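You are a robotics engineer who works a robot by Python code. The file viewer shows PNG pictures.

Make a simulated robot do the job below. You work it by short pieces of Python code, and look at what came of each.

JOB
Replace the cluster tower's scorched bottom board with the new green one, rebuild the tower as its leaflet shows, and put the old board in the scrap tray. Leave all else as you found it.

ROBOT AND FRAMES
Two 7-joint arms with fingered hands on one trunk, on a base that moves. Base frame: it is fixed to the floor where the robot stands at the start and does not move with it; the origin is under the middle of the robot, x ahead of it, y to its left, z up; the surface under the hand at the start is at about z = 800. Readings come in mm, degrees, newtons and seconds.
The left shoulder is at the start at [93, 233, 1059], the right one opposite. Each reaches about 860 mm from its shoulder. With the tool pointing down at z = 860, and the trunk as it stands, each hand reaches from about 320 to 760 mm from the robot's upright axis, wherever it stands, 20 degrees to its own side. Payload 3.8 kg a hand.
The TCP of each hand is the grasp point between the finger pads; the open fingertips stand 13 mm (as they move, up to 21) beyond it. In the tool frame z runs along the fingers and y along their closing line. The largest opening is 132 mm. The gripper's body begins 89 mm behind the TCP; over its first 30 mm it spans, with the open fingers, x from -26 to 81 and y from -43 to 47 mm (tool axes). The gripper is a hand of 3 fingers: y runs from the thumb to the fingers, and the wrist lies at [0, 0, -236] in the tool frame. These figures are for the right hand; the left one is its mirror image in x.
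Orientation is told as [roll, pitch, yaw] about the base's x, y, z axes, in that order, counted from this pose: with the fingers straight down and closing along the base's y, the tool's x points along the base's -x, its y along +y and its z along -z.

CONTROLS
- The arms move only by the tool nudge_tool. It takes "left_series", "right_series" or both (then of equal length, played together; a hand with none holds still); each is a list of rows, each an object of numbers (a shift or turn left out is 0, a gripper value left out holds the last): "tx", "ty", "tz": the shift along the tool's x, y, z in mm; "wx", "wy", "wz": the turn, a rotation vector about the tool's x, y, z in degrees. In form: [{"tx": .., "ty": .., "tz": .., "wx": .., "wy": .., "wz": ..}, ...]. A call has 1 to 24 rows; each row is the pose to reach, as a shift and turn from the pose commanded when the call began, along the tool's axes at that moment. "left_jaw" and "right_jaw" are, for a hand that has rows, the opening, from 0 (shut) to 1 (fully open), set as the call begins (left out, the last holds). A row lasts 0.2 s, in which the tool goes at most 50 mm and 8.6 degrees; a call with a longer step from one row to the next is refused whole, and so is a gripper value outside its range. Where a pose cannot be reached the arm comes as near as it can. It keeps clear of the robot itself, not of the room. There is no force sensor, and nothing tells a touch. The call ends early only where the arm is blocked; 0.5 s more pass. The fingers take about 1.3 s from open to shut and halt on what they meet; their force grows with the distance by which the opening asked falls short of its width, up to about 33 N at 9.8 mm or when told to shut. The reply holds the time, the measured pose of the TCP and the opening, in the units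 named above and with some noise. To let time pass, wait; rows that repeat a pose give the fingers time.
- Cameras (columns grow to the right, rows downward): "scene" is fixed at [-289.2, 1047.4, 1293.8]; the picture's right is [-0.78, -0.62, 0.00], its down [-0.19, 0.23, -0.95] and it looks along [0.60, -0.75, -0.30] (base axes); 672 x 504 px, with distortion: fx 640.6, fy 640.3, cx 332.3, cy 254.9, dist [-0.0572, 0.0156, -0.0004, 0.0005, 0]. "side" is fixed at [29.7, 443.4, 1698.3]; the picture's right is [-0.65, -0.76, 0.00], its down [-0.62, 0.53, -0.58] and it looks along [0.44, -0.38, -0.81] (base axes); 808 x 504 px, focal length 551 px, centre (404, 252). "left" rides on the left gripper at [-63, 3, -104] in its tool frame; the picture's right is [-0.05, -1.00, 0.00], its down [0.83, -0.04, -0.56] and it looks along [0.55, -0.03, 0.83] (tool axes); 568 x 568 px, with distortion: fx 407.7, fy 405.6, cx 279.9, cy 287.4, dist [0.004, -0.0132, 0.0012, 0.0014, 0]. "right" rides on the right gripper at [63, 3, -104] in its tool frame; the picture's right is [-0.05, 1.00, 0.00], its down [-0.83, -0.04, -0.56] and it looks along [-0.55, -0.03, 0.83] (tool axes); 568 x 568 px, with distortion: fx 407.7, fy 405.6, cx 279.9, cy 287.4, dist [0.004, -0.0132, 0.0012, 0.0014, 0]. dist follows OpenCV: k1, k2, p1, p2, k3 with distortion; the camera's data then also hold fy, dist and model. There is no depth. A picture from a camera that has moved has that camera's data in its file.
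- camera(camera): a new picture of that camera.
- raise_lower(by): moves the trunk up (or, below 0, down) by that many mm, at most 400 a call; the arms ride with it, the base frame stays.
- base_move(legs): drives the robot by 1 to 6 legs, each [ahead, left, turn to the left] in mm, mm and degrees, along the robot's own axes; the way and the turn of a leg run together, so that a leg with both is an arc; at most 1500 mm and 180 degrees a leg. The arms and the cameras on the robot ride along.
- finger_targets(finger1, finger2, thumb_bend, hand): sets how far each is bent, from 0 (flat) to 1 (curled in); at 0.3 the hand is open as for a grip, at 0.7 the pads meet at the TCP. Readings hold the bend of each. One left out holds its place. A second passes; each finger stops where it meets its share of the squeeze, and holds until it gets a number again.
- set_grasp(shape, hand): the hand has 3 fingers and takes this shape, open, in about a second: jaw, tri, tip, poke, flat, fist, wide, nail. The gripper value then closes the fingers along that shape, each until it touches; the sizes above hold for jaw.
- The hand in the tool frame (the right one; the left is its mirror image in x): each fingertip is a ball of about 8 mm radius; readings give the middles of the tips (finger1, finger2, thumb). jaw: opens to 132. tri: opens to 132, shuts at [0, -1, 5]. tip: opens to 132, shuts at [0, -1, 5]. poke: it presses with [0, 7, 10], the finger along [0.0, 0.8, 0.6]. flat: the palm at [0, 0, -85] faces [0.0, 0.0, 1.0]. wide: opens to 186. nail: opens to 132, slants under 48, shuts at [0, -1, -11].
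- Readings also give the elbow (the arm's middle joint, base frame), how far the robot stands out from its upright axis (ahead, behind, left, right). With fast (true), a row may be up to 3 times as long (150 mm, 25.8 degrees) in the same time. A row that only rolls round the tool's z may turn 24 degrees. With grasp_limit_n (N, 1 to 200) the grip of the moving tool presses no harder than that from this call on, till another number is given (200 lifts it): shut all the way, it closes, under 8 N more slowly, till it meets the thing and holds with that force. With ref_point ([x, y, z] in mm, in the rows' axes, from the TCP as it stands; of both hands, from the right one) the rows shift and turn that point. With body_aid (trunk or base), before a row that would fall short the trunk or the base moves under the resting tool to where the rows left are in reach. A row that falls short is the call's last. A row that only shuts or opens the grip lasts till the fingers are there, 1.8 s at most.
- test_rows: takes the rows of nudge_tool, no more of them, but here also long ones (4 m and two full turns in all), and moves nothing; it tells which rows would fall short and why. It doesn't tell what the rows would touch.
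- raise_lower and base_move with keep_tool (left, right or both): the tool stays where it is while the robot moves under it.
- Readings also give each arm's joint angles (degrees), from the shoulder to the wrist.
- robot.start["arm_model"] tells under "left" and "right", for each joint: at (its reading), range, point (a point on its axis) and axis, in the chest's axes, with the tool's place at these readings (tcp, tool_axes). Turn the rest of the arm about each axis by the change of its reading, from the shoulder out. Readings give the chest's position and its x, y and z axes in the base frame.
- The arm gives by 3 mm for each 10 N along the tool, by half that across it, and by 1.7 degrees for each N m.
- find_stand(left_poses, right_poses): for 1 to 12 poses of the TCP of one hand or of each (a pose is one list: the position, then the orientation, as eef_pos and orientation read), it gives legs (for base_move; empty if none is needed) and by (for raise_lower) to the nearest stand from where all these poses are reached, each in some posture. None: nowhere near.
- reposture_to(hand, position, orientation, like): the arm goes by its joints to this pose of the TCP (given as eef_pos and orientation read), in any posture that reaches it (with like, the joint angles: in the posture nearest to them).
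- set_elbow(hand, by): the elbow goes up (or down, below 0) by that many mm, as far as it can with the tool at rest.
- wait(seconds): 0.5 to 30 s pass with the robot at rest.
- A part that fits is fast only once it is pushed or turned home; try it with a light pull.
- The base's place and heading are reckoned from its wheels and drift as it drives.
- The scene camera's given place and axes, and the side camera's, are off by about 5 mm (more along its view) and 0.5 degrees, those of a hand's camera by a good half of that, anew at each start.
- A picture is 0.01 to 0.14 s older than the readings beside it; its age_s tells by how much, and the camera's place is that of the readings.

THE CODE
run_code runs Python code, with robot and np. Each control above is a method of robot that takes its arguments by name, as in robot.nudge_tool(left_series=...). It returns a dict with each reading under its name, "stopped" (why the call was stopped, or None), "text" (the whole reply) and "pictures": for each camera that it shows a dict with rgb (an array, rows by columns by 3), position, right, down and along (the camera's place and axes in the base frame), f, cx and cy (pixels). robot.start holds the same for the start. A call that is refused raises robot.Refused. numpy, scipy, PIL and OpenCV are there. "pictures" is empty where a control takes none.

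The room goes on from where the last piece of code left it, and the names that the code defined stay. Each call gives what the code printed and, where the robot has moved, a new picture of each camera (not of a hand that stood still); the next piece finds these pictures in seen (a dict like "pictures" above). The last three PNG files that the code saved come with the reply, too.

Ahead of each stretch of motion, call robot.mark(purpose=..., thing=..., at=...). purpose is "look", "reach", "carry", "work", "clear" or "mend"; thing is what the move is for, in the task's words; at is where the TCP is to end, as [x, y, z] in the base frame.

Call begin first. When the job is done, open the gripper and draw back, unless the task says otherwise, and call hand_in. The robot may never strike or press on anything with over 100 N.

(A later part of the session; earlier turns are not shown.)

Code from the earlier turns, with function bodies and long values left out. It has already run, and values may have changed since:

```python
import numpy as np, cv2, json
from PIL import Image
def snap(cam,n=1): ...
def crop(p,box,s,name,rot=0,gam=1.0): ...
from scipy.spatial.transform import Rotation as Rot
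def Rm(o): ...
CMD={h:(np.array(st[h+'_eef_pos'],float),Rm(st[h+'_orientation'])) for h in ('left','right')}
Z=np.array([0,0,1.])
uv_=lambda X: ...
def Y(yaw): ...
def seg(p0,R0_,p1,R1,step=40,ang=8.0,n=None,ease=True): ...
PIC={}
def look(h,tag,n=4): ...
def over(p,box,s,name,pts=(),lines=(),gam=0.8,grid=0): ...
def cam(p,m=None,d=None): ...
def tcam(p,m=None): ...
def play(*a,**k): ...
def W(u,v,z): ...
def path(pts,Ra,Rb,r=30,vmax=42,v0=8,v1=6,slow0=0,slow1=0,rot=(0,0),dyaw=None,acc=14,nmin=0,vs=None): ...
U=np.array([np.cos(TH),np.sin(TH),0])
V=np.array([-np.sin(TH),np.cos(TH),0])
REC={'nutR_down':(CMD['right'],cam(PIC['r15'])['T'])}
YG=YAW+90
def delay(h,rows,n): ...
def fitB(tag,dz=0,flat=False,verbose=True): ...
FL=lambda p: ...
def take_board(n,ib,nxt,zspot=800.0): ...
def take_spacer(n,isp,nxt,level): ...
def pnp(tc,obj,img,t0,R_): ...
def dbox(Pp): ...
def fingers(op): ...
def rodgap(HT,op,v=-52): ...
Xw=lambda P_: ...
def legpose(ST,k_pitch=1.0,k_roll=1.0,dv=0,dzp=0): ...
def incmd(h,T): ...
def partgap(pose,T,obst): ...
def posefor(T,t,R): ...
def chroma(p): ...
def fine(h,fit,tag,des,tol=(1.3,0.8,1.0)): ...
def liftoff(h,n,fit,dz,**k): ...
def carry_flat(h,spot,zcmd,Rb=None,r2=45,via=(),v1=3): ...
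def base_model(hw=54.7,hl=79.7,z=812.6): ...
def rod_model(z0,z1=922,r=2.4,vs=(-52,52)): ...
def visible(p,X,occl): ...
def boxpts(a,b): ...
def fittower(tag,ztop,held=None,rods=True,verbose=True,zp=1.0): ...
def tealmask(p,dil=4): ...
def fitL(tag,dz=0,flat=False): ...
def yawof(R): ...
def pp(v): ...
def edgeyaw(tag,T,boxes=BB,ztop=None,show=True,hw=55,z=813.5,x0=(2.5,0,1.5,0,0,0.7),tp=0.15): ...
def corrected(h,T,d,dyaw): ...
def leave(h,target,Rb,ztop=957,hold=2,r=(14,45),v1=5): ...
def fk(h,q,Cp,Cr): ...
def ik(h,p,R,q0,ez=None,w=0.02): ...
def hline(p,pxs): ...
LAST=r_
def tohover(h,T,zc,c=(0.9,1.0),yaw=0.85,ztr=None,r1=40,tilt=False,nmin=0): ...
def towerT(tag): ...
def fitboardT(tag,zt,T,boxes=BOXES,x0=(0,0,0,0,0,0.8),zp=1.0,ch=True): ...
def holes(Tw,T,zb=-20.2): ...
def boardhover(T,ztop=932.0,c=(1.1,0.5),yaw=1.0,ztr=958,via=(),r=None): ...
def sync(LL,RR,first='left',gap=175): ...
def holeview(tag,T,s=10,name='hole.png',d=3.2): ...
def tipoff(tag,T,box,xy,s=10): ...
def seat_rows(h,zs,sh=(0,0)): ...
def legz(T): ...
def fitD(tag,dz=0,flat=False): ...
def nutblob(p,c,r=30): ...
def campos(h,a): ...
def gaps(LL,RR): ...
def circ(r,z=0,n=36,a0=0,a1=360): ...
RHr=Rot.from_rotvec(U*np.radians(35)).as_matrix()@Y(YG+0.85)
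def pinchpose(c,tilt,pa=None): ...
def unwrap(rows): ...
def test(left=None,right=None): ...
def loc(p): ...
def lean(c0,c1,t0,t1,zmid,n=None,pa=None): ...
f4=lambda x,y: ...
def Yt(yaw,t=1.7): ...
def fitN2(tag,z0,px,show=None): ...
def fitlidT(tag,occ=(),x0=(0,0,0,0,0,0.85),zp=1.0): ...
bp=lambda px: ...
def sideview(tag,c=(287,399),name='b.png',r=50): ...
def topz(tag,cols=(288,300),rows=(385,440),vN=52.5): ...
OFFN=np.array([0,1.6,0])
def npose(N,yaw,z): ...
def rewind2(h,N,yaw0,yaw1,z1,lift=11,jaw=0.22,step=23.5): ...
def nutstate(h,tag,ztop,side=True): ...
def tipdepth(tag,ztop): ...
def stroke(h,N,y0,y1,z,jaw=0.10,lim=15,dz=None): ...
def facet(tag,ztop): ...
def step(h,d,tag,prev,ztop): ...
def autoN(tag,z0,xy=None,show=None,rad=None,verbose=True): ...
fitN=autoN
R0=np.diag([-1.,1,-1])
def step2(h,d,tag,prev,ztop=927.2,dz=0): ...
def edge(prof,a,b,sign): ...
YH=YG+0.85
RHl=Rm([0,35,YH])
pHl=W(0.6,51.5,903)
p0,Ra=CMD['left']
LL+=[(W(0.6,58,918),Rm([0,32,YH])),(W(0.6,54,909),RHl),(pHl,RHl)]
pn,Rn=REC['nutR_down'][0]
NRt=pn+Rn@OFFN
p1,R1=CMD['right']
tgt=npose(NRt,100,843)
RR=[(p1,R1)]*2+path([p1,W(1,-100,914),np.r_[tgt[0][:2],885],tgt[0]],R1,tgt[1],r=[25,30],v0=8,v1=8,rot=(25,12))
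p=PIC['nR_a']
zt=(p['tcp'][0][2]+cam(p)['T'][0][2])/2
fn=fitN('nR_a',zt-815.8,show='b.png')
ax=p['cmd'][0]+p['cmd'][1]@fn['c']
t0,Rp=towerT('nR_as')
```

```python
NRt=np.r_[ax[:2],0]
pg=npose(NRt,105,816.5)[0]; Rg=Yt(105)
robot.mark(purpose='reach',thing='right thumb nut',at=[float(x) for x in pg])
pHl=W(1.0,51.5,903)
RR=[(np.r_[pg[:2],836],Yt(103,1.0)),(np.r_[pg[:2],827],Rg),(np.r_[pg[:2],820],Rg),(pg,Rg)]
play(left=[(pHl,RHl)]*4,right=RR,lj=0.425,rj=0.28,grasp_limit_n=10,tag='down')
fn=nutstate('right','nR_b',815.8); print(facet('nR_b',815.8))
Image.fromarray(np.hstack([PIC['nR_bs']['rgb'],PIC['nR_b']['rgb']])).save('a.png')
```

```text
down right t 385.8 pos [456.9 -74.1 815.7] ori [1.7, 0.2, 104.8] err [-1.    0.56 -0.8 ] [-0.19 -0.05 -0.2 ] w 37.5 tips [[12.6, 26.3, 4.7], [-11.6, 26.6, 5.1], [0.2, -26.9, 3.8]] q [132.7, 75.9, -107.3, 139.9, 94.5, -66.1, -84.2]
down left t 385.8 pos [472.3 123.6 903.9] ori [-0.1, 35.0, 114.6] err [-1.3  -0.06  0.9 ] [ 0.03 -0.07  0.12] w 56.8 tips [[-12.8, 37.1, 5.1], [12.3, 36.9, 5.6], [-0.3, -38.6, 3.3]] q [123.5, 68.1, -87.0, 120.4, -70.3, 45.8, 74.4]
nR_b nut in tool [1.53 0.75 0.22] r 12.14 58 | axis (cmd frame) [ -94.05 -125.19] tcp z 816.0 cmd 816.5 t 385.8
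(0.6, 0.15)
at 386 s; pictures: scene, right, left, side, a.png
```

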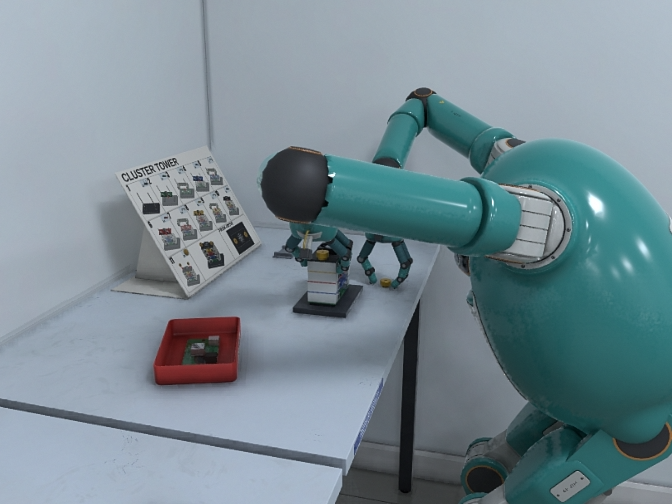

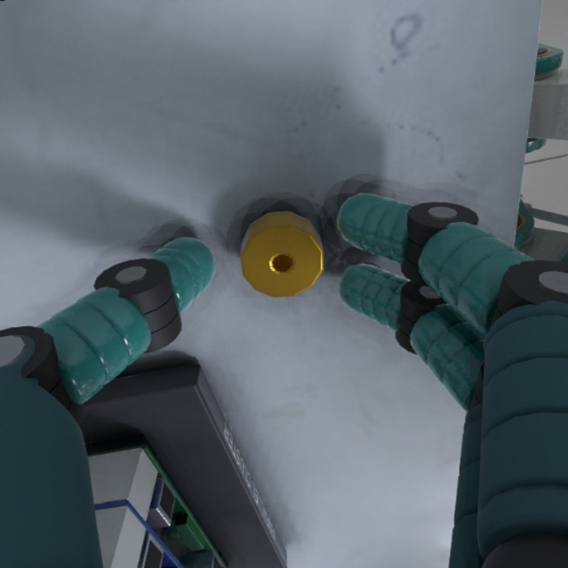

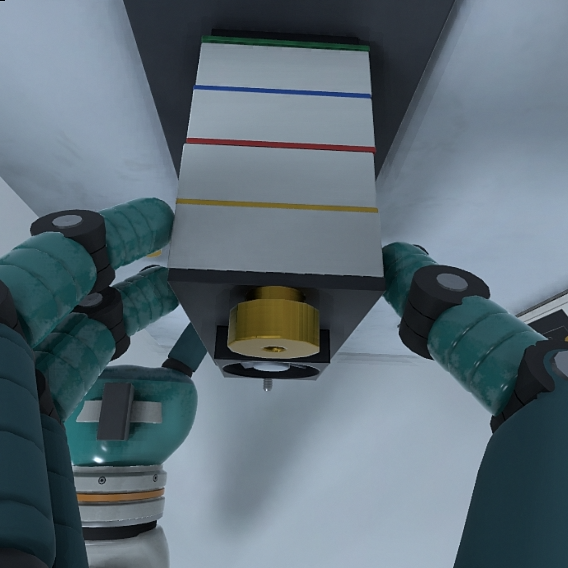

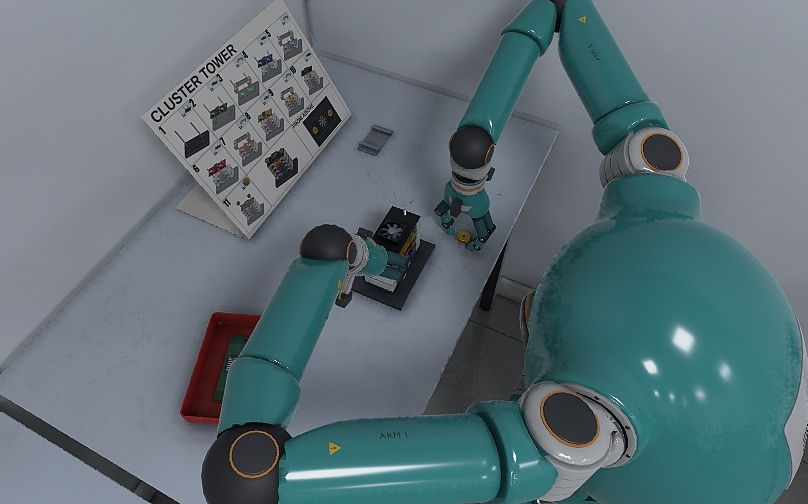

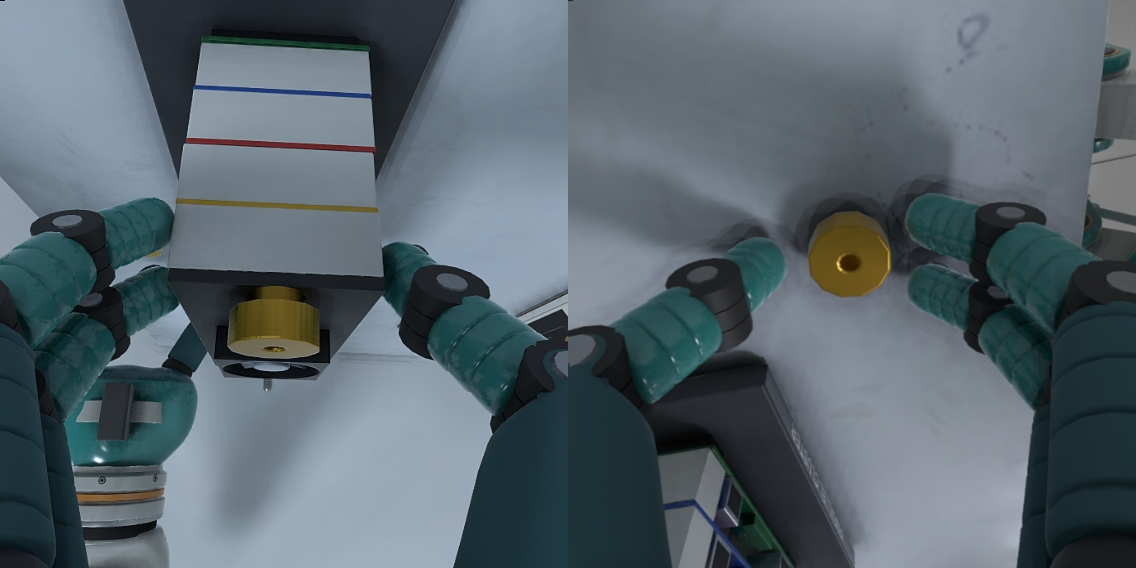

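```python
p0,Ra=CMD['right']
p1=p0+Ra@np.array([1.1,-0.5,0]); p1[2]=816.3
play(right=[(p1,Ra)],rj=0.11,grasp_limit_n=10,tag='close')
fn=nutstate('right','nR_c',815.8,side=False)
robot.mark(purpose='carry',thing='right thumb nut',at=[float(x) for x in npose(W(0.9,-51.7,0),105,947)[0]])
play(right=[(p1+Z*3,Ra),(p1+Z*8,Ra),(p1+Z*14,Ra)],tag='lift')
look('right','nR_d',4); fd=fitN('nR_d',fn['c'][2],xy=fn['c'][:2],verbose=True)
a=np.hstack([over(PIC[t],(210,190,370,330),4,None) for t in ('nR_c','nR_d')]); Image.fromarray(a).save('a.png')
```

```text
close right t 388.8 pos [459.5 -75.6 815.9] ori [1.6, 0.2, 104.9] err [ 0.83 -0.01 -0.4 ] [-0.17 -0.15 -0.1 ] w 28.5 tips [[11.7, 20.2, 4.8], [-11.8, 21.3, 5.5], [0.5, -21.4, 3.9]] q [132.5, 76.1, -107.4, 139.9, 94.3, -66.1, -84.5]
nR_c nut in tool [-0.11  1.79 -0.08] r 12.26 55 | axis (cmd frame) [ -94.48 -124.58] tcp z 815.7 cmd 816.3 t 388.8
lift right t 389.9 pos [457.9 -74.  829.5] ori [1.6, 0.2, 104.8] err [-0.77  1.59 -0.8 ] [-0.17 -0.15 -0.2 ] w 12.8 tips [[12.2, 13.9, 4.9], [-12.1, 15.7, 5.4], [0.6, -16.1, 4.1]] q [134.2, 77.3, -106.1, 140.0, 97.1, -67.6, -85.5]
nR_d nut top in tool [ 0.78  2.01 -0.08] r 12.01 11 7 0.22
at 390 s; pictures: scene, right, side, a.png
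```

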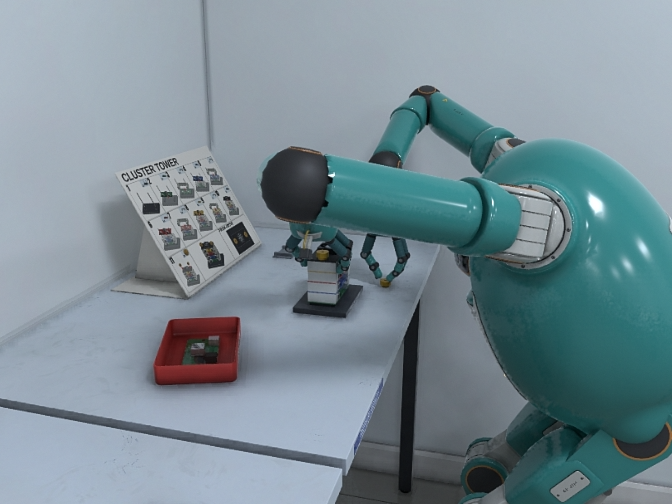

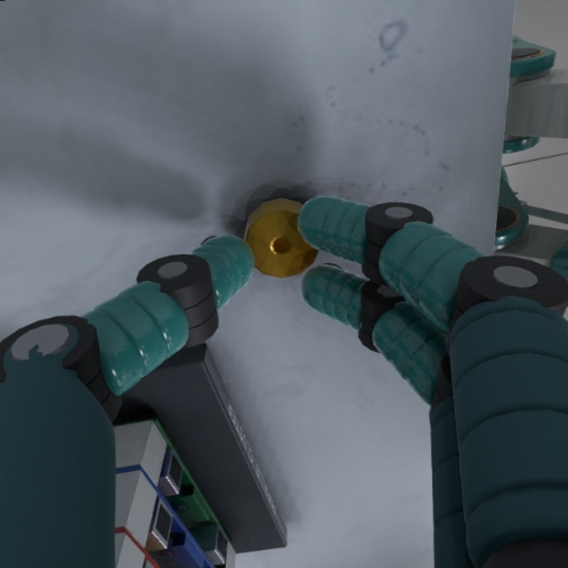

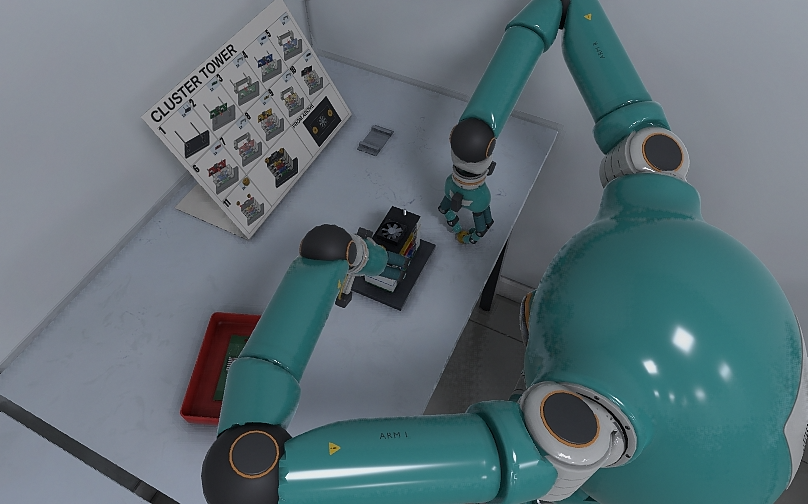

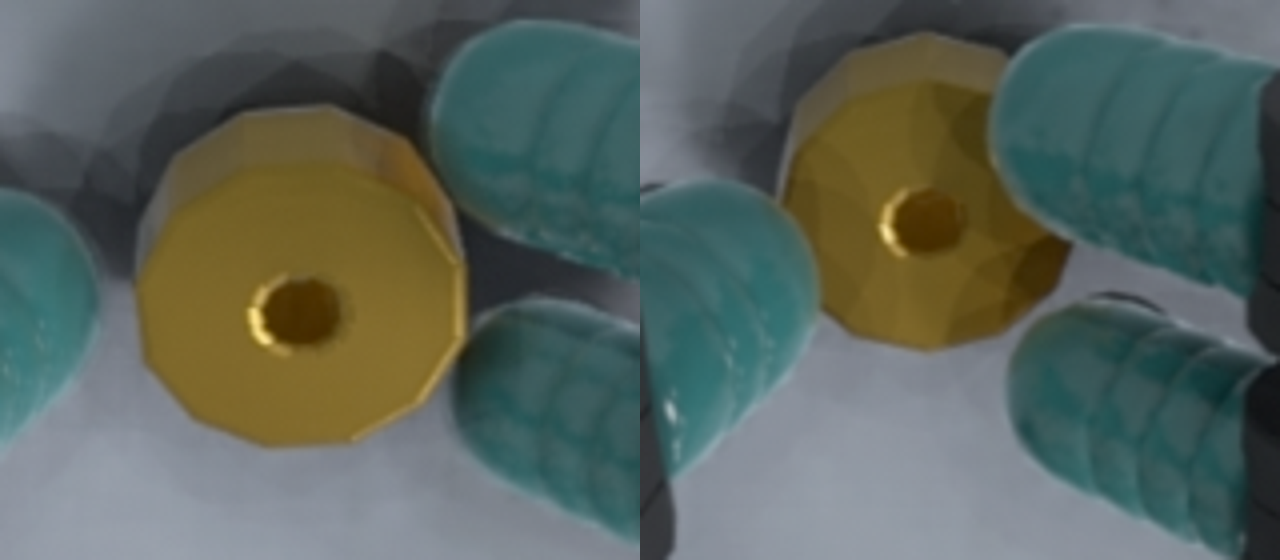

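```python
look('right','nR_d',4); p=PIC['nR_d']; zt=(p['tcp'][0][2]+cam(p)['T'][0][2])/2
fn=fitN('nR_d',zt-815.8,show='b.png'); print(fn['c'],fn['r'],facet('nR_d',815.8))
ax2=p['cmd'][0]+p['cmd'][1]@fn['c']; print('nut in cmd frame',uv_(ax2))
axm=p['tcp'][0]+p['tcp'][1]@fn['c']; print('measured frame',uv_(axm), 'before', uv_(PIC['nR_c']['tcp'][0]+PIC['nR_c']['tcp'][1]@np.array([-0.11,1.79,0])))
print(LAST['text'])
```

```text
nR_d nut top in tool [-0.14  0.67 14.34] r 12.16 48 44 0.25
[-0.14  0.67 14.34] 12.162225082877208 (11.8, 0.14)
nut in cmd frame [ -93.8  -124.65  815.99]
measured frame [ -93.85 -122.94  815.19] before [ -93.73 -124.92  815.95]
clock: 389.9
left_eef_pos: [472.5, 123.5, 903.6]
left_orientation: [0.0, 35.1, 114.7]
left_width: 57.1
left_shape: jaw
left_bend: [0.53, 0.53, 0.53]
left_fingertips: [[-12.8, 37.1, 5.1], [12.3, 36.9, 5.6], [-0.3, -38.6, 3.3]]
left_joint angles: [123.5, 68.0, -87.0, 120.4, -70.3, 45.7, 74.4]
left_elbow: [220.8, 467.7, 1143.6]
right_eef_pos: [457.9, -74.0, 829.5]
right_orientation: [1.6, 0.2, 104.8]
right_width: 12.8
right_shape: jaw
right_bend: [0.66, 0.66, 0.66]
right_fingertips: [[12.2, 13.9, 4.9], [-12.1, 15.7, 5.4], [0.6, -16.1, 4.1]]
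right_joint angles: [134.2, 77.3, -106.1, 140.0, 97.1, -67.6, -85.5]
right_elbow: [531.1, -342.2, 1179.7]
right joints allow a turn about the tool's z of: [260.0, -80.0]
trunk travel left (down, up): [-357.0, 125.0]
robot x, y, heading: [71.2, -51.6, 23.5]
stands out: [511.0, 280.0, 487.0, 525.0]
chest position: [111.8, -36.5, 1058.0]
chest axes: [[0.8058, 0.3544, -0.4744], [-0.4026, 0.9154, 0.0], [0.4343, 0.191, 0.8803]]
at 392 s; pictures: b.png
```

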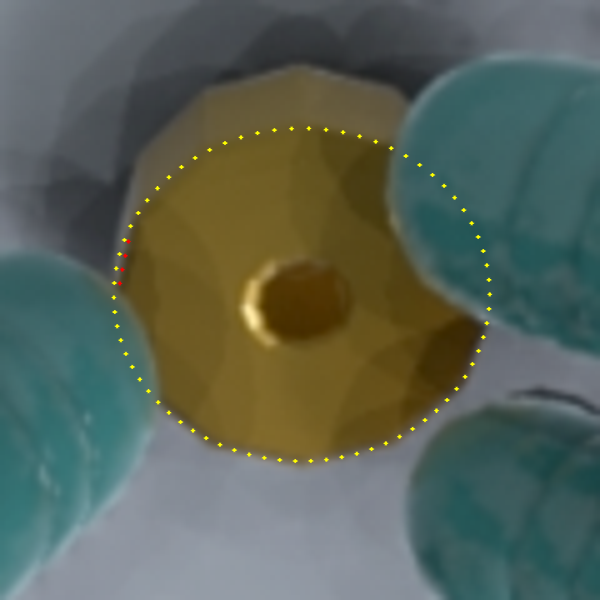

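```python
NRt=W(-93.9,-123.9,0)
pg=npose(NRt,116.5,816.2)[0]; Rg=Yt(116.5)
robot.mark(purpose='mend',thing='right thumb nut',at=[float(x) for x in pg])
p0,Ra=CMD['right']
RR=[(p0+Z*0.5,Yt(109)),(np.r_[pg[:2],830],Yt(114)),(np.r_[pg[:2],825],Rg),(np.r_[pg[:2],819.5],Rg),(pg,Rg)]
play(right=RR,rj=0.245,grasp_limit_n=200,tag='down')
fn=nutstate('right','nR_e',815.8,side=False); print(facet('nR_e',815.8))
crop(PIC['nR_e'],(190,170,390,350),4,'a.png')
```

```text
down right t 393.5 pos [459.2 -73.1 815.6] ori [1.7, 0.0, 116.3] err [ 0.59  1.27 -0.6 ] [-0.   0.  -0.2] w 31.4 tips [[12.0, 24.1, 4.7], [-11.6, 23.9, 5.4], [0.7, -25.6, 4.5]] q [133.7, 75.8, -107.7, 139.8, 95.0, -66.3, -95.6]
nR_e nut in tool [0.33 1.83 0.27] r 12.09 56 | axis (cmd frame) [ -94.12 -124.24] tcp z 816.1 cmd 816.2 t 393.5
(12.4, 0.13)
at 394 s; pictures: scene, right, side, a.png
```

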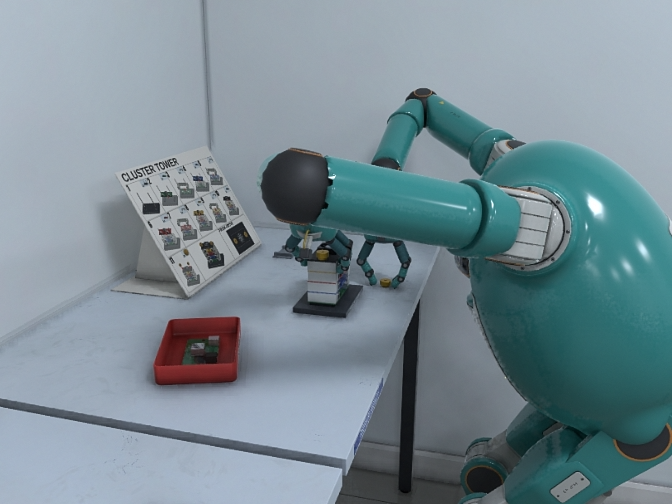

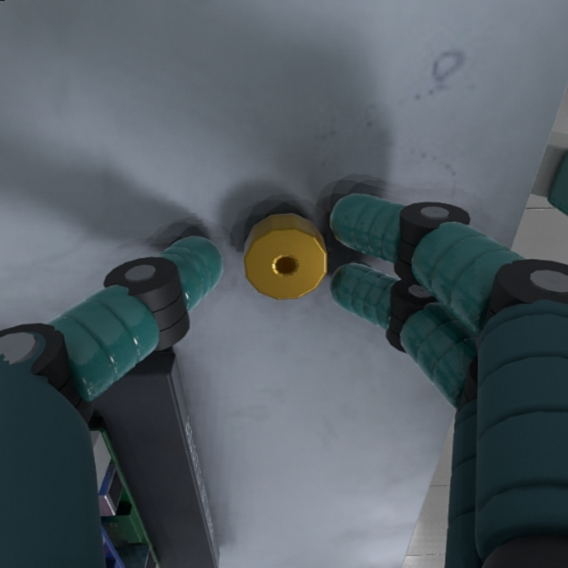

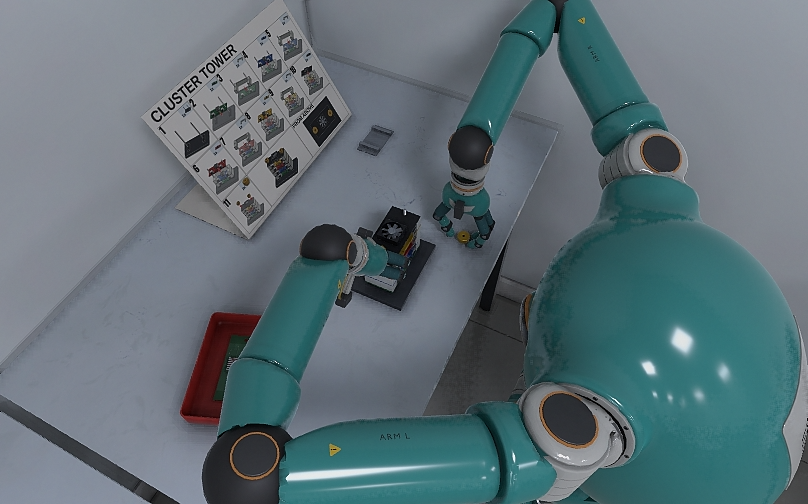

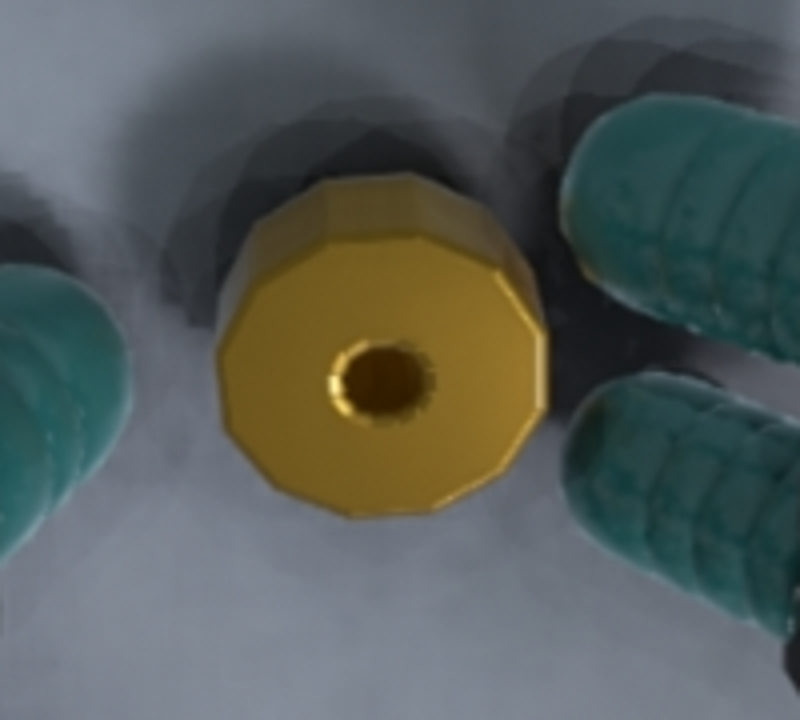

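```python
play(right=[CMD['right']],rj=0.11,grasp_limit_n=10,tag='close')
fn=nutstate('right','nR_f',815.8,side=False); print(facet('nR_f',815.8),LAST['right_width'])
crop(PIC['nR_f'],(190,170,390,350),4,'a.png')
for t in ('g1','g2','g3','nL_h2'): print(t,PIC[t]['tcp'][0],PIC[t]['tips'].tolist())
```

```text
close right t 395.0 pos [458.5 -71.7 821. ] ori [1.4, 0.1, 116.3] err [-0.11  2.67  4.8 ] [ 0.04 -0.31 -0.2 ] w 16.1 tips [[11.8, 13.5, 3.8], [-12.4, 15.0, 4.2], [-0.1, -10.0, 0.7]] q [134.3, 76.0, -107.2, 139.8, 95.8, -66.7, -95.9]
nR_f nut in tool [0.14 3.26 5.11] r 11.9 25 | axis (cmd frame) [ -95.7  -124.13] tcp z 820.9 cmd 816.2 t 395.0
(21.2, 0.17) 16.1
g1 [421.8 237.7 815.9] [[-11.9, 27.3, 5.4], [11.7, 27.1, 6.0], [-0.3, -27.7, 4.0]]
g2 [422.  237.7 815.8] [[-11.8, 16.2, 4.4], [12.2, 17.6, 5.6], [-0.8, -16.9, 3.4]]
g3 [421.5 237.8 824.4] [[-11.8, 16.2, 4.4], [12.2, 17.6, 5.6], [-0.8, -16.9, 3.4]]
nL_h2 [474.1 125.5 947.5] [[-11.8, 16.2, 4.4], [12.2, 17.6, 5.6], [-0.8, -16.9, 3.4]]
at 395 s; pictures: scene, right, side, a.png
```

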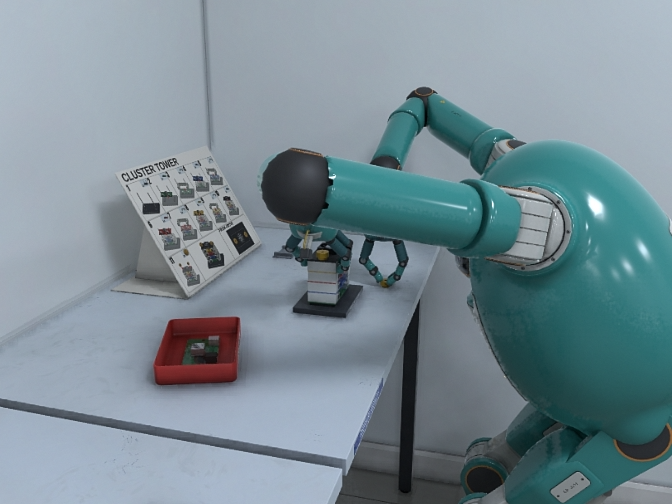

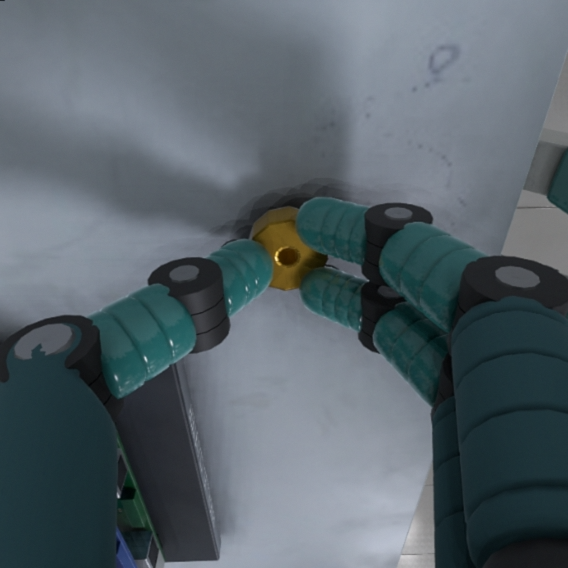

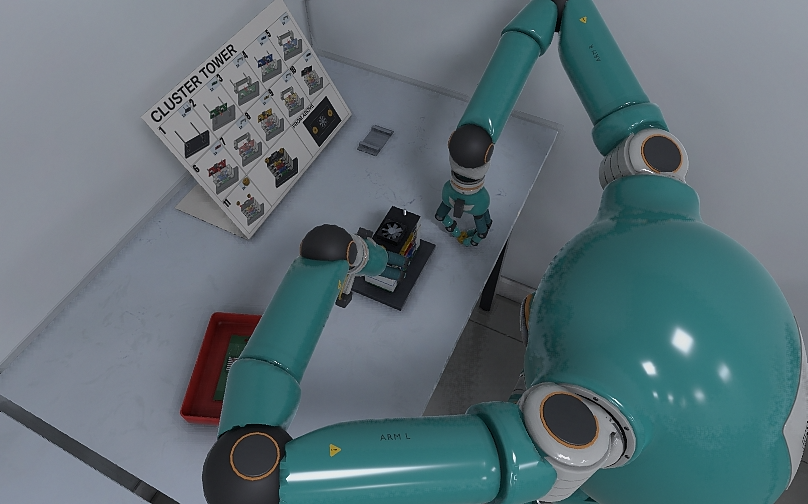

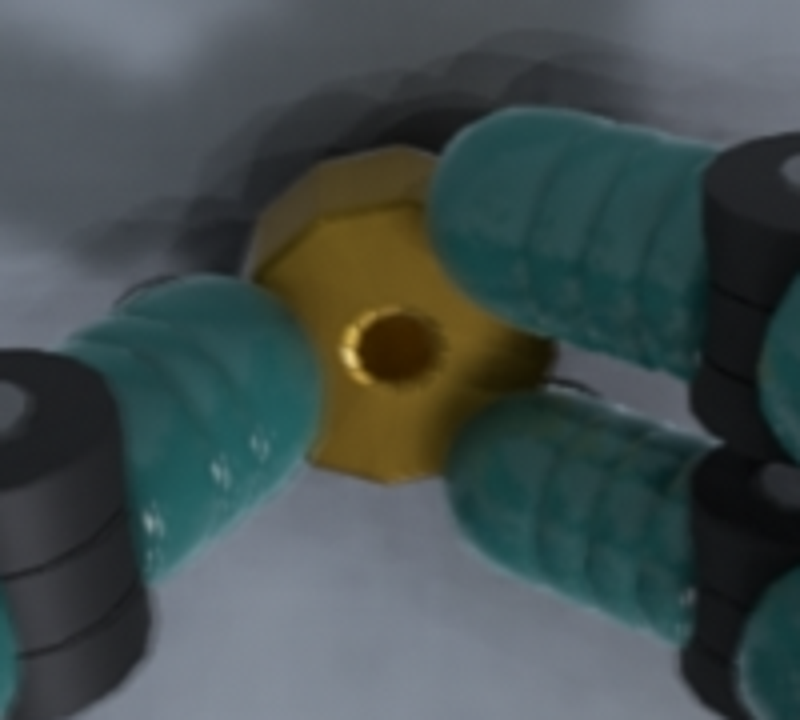

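```python
import time
ims=[]
for i in range(6):
    r=robot.camera(camera='left'); ims.append(r['pictures']['left']['rgb'].astype(float))
    print(r.get('clock'),r.get('right_eef_pos'),r.get('right_width'),r.get('right_fingertips'),r.get('left_eef_pos'),r.get('left_width'),r['pictures']['left'].get('age_s'))
    time.sleep(0.2)
a=np.hstack([over({'rgb':i.astype(np.uint8)},(215,255,345,395),4,None,gam=0.6) for i in (ims[0],ims[-1],PIC['nR_bs']['rgb'])]); Image.fromarray(a).save('a.png')
print(r['text'])
```

```text
None None None None None None 0.019
None None None None None None 0.019
None None None None None None 0.019
None None None None None None 0.019
None None None None None None 0.019
None None None None None None 0.019
taken
at 395 s; pictures: a.png
```

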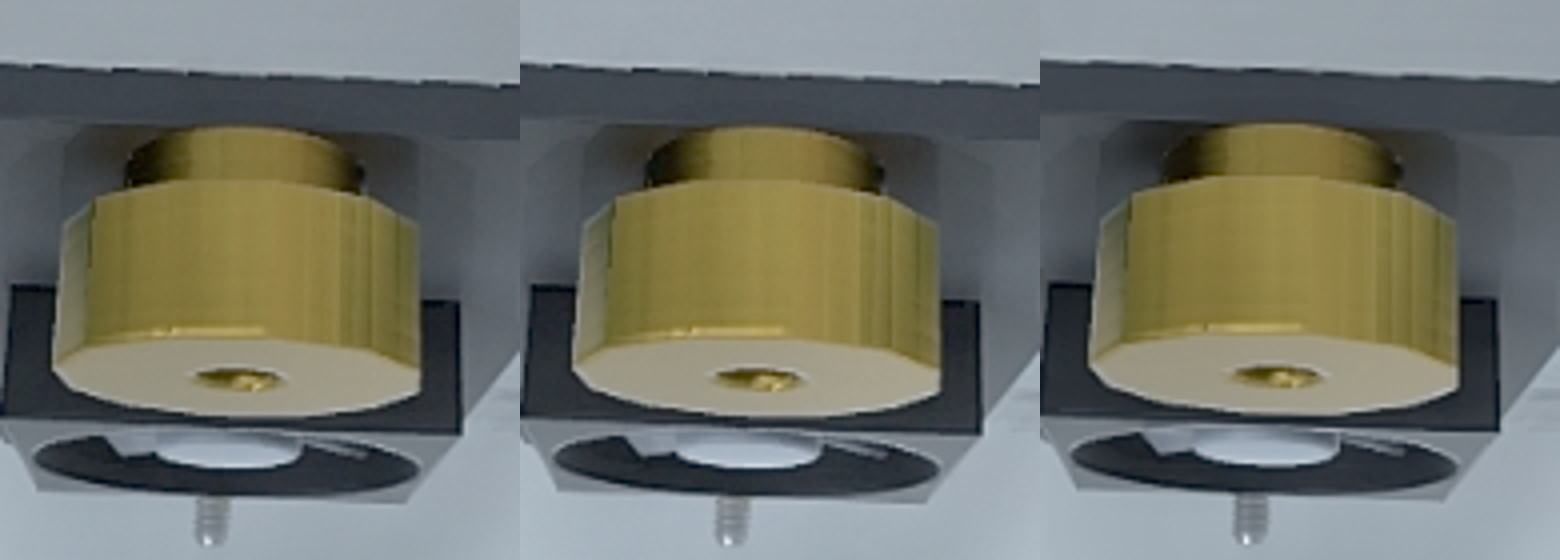

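```python
look('left','nR_fs',8)
a=np.hstack([over(PIC[t],(222,275,332,365),5,None,gam=0.6) for t in ('nR_as','nR_bs','nR_fs')]); Image.fromarray(a).save('a.png')
for t,z in (('g1',815.8),('g2',815.8),('nR_e',815.8)):
    p=PIC[t]; zt=(p['tcp'][0][2]+cam(p)['T'][0][2])/2; fn=fitN(t,zt-z,verbose=False); print(t,fn['c'],fn['r'],p['tcp'][0],p['cmd'][0],yawof(p['cmd'][1]),facet(t,z))
a=np.hstack([over(PIC[t],(190,170,390,350),2.5,None,gam=0.8) for t in ('g1','g2','g3')]); Image.fromarray(a).save('b.png')
print([k for k in PIC if k.startswith('r') or k.startswith('nR')])
```

```text
g1 [1.61 2.01 0.18] 11.61609613563287 [421.8 237.7 815.9] [421.84 237.53 813.81] -23.182296466394423 (21.5, 0.15)
g2 [ 1.61  2.2  -0.44] 11.581551116264864 [422.  237.7 815.8] [421.84 237.53 813.81] -23.182296466394423 (23.0, 0.16)
nR_e [0.33 1.83 0.27] 12.092804836471776 [459.2 -73.1 815.6] [458.61 -74.37 816.2 ] 116.5 (12.4, 0.13)
['r0', 'r1', 'r2', 'r3', 'r4', 'r5', 'r6', 'r7', 'r8', 'r9', 'r10', 'r11', 'r12', 'r13', 'r14', 'r15', 'r16', 'r17', 'r18', 'r19', 'r20', 'red_hov', 'red_pre', 'red_grip', 'red_down', 'red_p', 'red_g', 'red_c', 'red_h', 'red_i', 'red_s', 'nR_a', 'nR_as', 'nR_b', 'nR_bs', 'nR_c', 'nR_d', 'nR_e', 'nR_f', 'nR_fs']
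at 395 s; pictures: a.png, b.png
```

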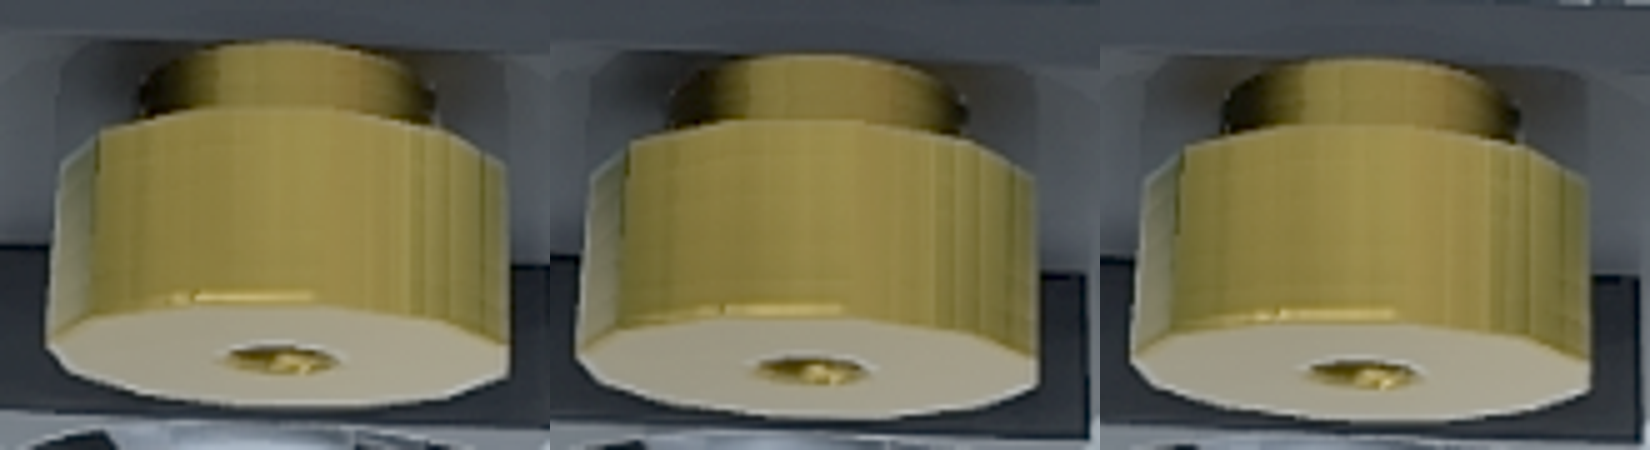

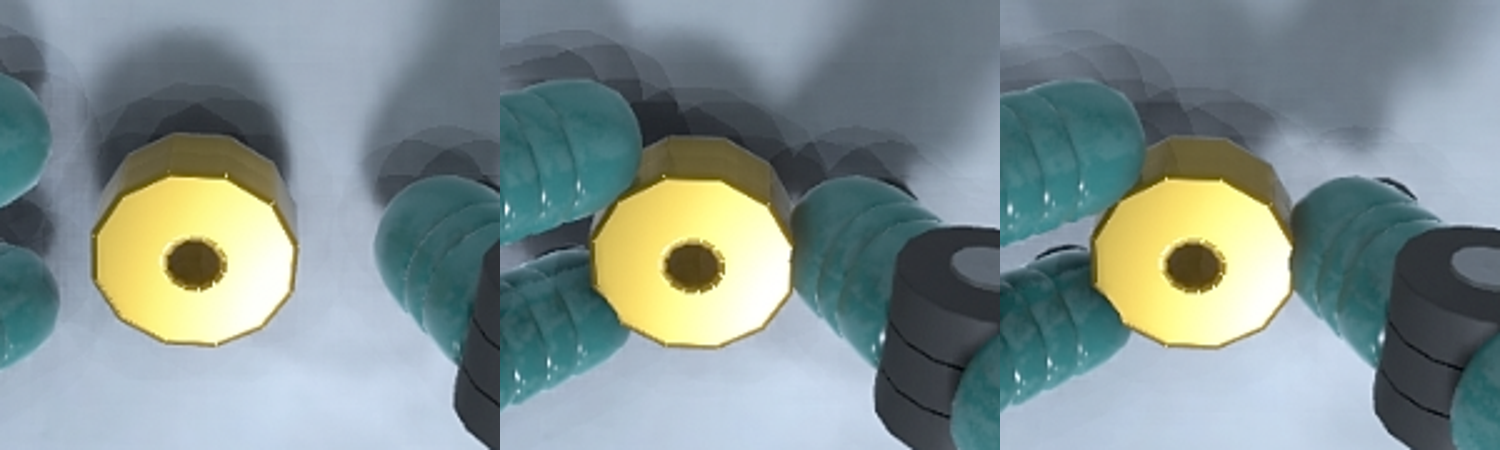

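```python
p0,Ra=CMD['right']
pg=np.r_[p0[:2]+np.array([-0.8,0.4]),814.3]
robot.mark(purpose='mend',thing='right thumb nut',at=[float(x) for x in pg])
play(right=[(np.r_[p0[:2],820],Ra),(np.r_[pg[:2],820],Ra),(np.r_[pg[:2],816.5],Ra),(pg,Ra)],rj=0.245,tag='down')
fn=nutstate('right','nR_g',815.8,side=False); print(facet('nR_g',815.8))
crop(PIC['nR_g'],(190,170,390,350),4,'a.png')
p=PIC['r3']; zt=(p['tcp'][0][2]+cam(p)['T'][0][2])/2; f_=fitN('r3',zt-927.2,verbose=False); print('r3',f_['c'],f_['r'])
for t in ['r%d'%i for i in range(4,21)]: print(t,PIC[t]['tcp'][0],PIC[t]['tips'].tolist() if 'tips' in PIC[t] else '')
```

```text
down right t 396.4 pos [457.7 -73.7 815.9] ori [1.6, 0.2, 116.3] err [-0.11  0.27  1.6 ] [-0.13 -0.18 -0.2 ] w 31.8 tips [[11.9, 23.5, 4.6], [-11.6, 23.6, 5.2], [0.0, -25.0, 4.5]] q [133.5, 75.6, -107.5, 139.9, 94.8, -66.4, -95.3]
nR_g nut in tool [ 0.08  5.56 -0.32] r 12.05 50 | axis (cmd frame) [ -98.41 -123.49] tcp z 815.5 cmd 814.3 t 396.4
(19.4, 0.11)
r3 [0.26 1.3  1.4 ] 12.221191987892452
r4 [512.9  29.6 928.7] [[11.9, 14.4, 4.5], [-11.9, 16.0, 4.6], [0.2, -15.7, 4.4]]
r5 [512.1  28.8 928.2] [[11.9, 14.4, 4.5], [-11.4, 15.1, 4.7], [0.5, -15.9, 3.5]]
r6 [513.7  27.2 928.9] [[11.9, 14.4, 4.5], [-11.4, 15.1, 4.7], [0.5, -15.9, 3.5]]
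r7 [513.8  30.4 929.6] [[11.9, 14.4, 4.5], [-11.4, 15.1, 4.7], [0.6, -14.3, 3.4]]
r8 [512.7  30.2 930.4] [[13.0, 23.6, 5.8], [-12.3, 23.2, 5.7], [-0.4, -23.4, 3.3]]
r9 [512.2  31.2 929.4] [[11.5, 14.9, 4.8], [-11.8, 16.8, 5.1], [-0.2, -16.5, 4.4]]
r10 [516.2  31.4 929.9] [[11.9, 13.6, 4.3], [-11.8, 16.8, 5.1], [0.2, -15.3, 2.6]]
r11 [513.4  29.8 929.8] [[12.2, 22.6, 4.4], [-12.6, 22.8, 4.9], [0.5, -22.5, 3.9]]
r12 [513.3  31.3 927.9] [[11.6, 16.9, 3.8], [-11.1, 16.1, 4.1], [-0.2, -16.3, 3.4]]
r13 [514.2  31.4 931. ] [[12.7, 15.7, 5.4], [-12.7, 14.9, 5.0], [-0.2, -16.3, 3.4]]
r14 [456.2 -75.3 824.4] [[12.0, 14.7, 5.2], [-11.5, 16.5, 4.9], [-0.2, -16.1, 4.5]]
r15 [457.3 -73.8 815.7] [[11.6, 14.2, 4.9], [-12.1, 14.7, 5.0], [0.5, -15.1, 3.2]]
r16 [562.9 -84.  964.4] [[11.9, 33.2, 4.9], [-11.8, 33.8, 5.4], [0.3, -34.2, 4.4]]
r17 [494.4  77.2 957.8] [[11.9, 33.2, 4.9], [-11.8, 33.8, 5.4], [0.3, -34.2, 4.4]]
r18 [ 583.1 -118.2  959.3] [[11.9, 32.9, 4.2], [-12.2, 31.7, 5.1], [-0.2, -33.6, 3.6]]
r19 [ 583.1 -118.1  959.3] [[11.9, 32.9, 4.2], [-12.2, 31.7, 5.1], [-0.2, -33.6, 3.6]]
r20 [ 583.1 -118.2  959.3] [[11.9, 32.9, 4.2], [-12.2, 31.7, 5.1], [-0.2, -33.6, 3.6]]
at 396 s; pictures: scene, right, side, a.png
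```

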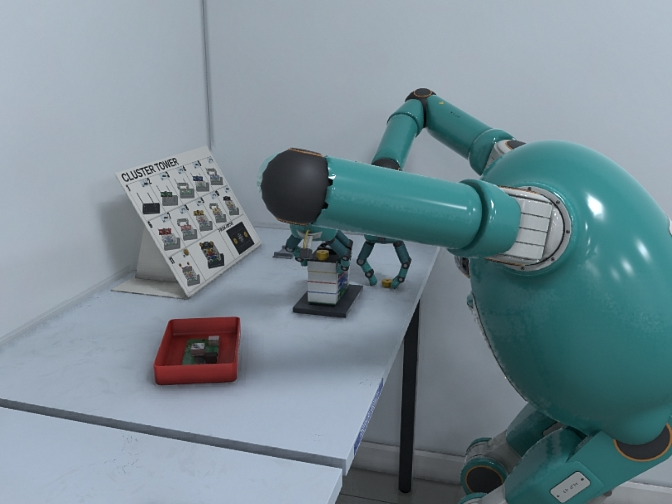

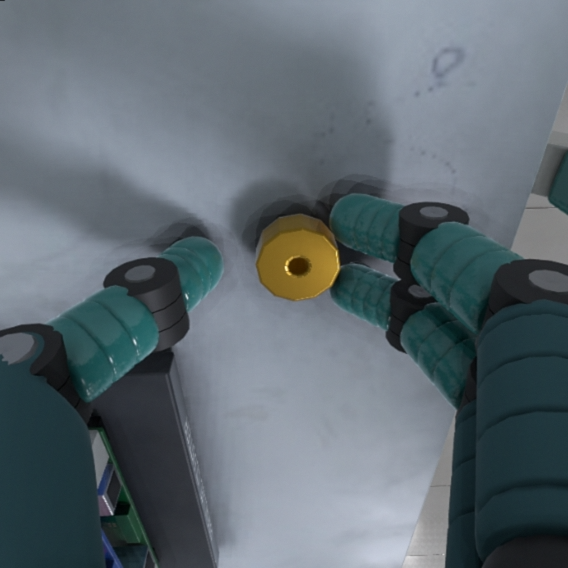

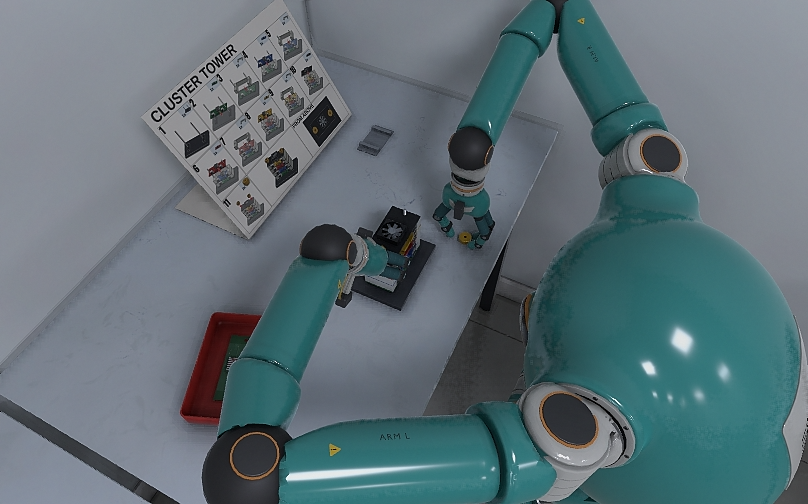

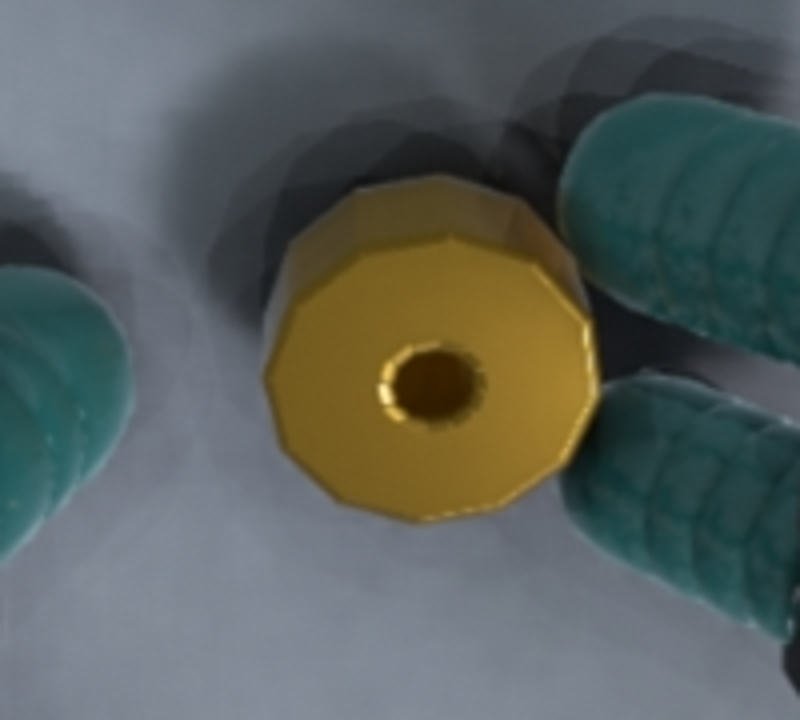

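```python
NRt=W(-98.41,-123.49,0)
pg=npose(NRt,126.5,812.8)[0]; Rg=Yt(126.5,1.0)
p0,Ra=CMD['right']
play(right=[(np.r_[(p0[:2]+pg[:2])/2,817.5],Yt(121.5,1.3)),(np.r_[pg[:2],817],Rg),(np.r_[pg[:2],814.5],Rg),(pg,Rg)],tag='down')
fn=nutstate('right','nR_h',815.8,side=False); print(facet('nR_h',815.8))
crop(PIC['nR_h'],(150,150,420,350),4,'a.png')
s=snap('scene',10); crop(s,(355,250,420,300),12,'b.png',gam=0.8)
```

```text
down right t 397.6 pos [454.7 -75.5 815.3] ori [1.1, 0.2, 126.2] err [0.53 0.07 2.5 ] [-0.22 -0.04 -0.3 ] w 32.3 tips [[11.9, 23.5, 4.6], [-11.6, 23.6, 5.2], [0.0, -25.0, 4.5]] q [132.9, 75.7, -106.7, 140.9, 93.7, -66.8, -103.8]
nR_h nut in tool [ 0.    2.28 -1.04] r 11.96 53 | axis (cmd frame) [ -99.06 -123.64] tcp z 814.8 cmd 812.8 t 397.6
(19.3, 0.12)
at 398 s; pictures: scene, right, side, a.png, b.png
```

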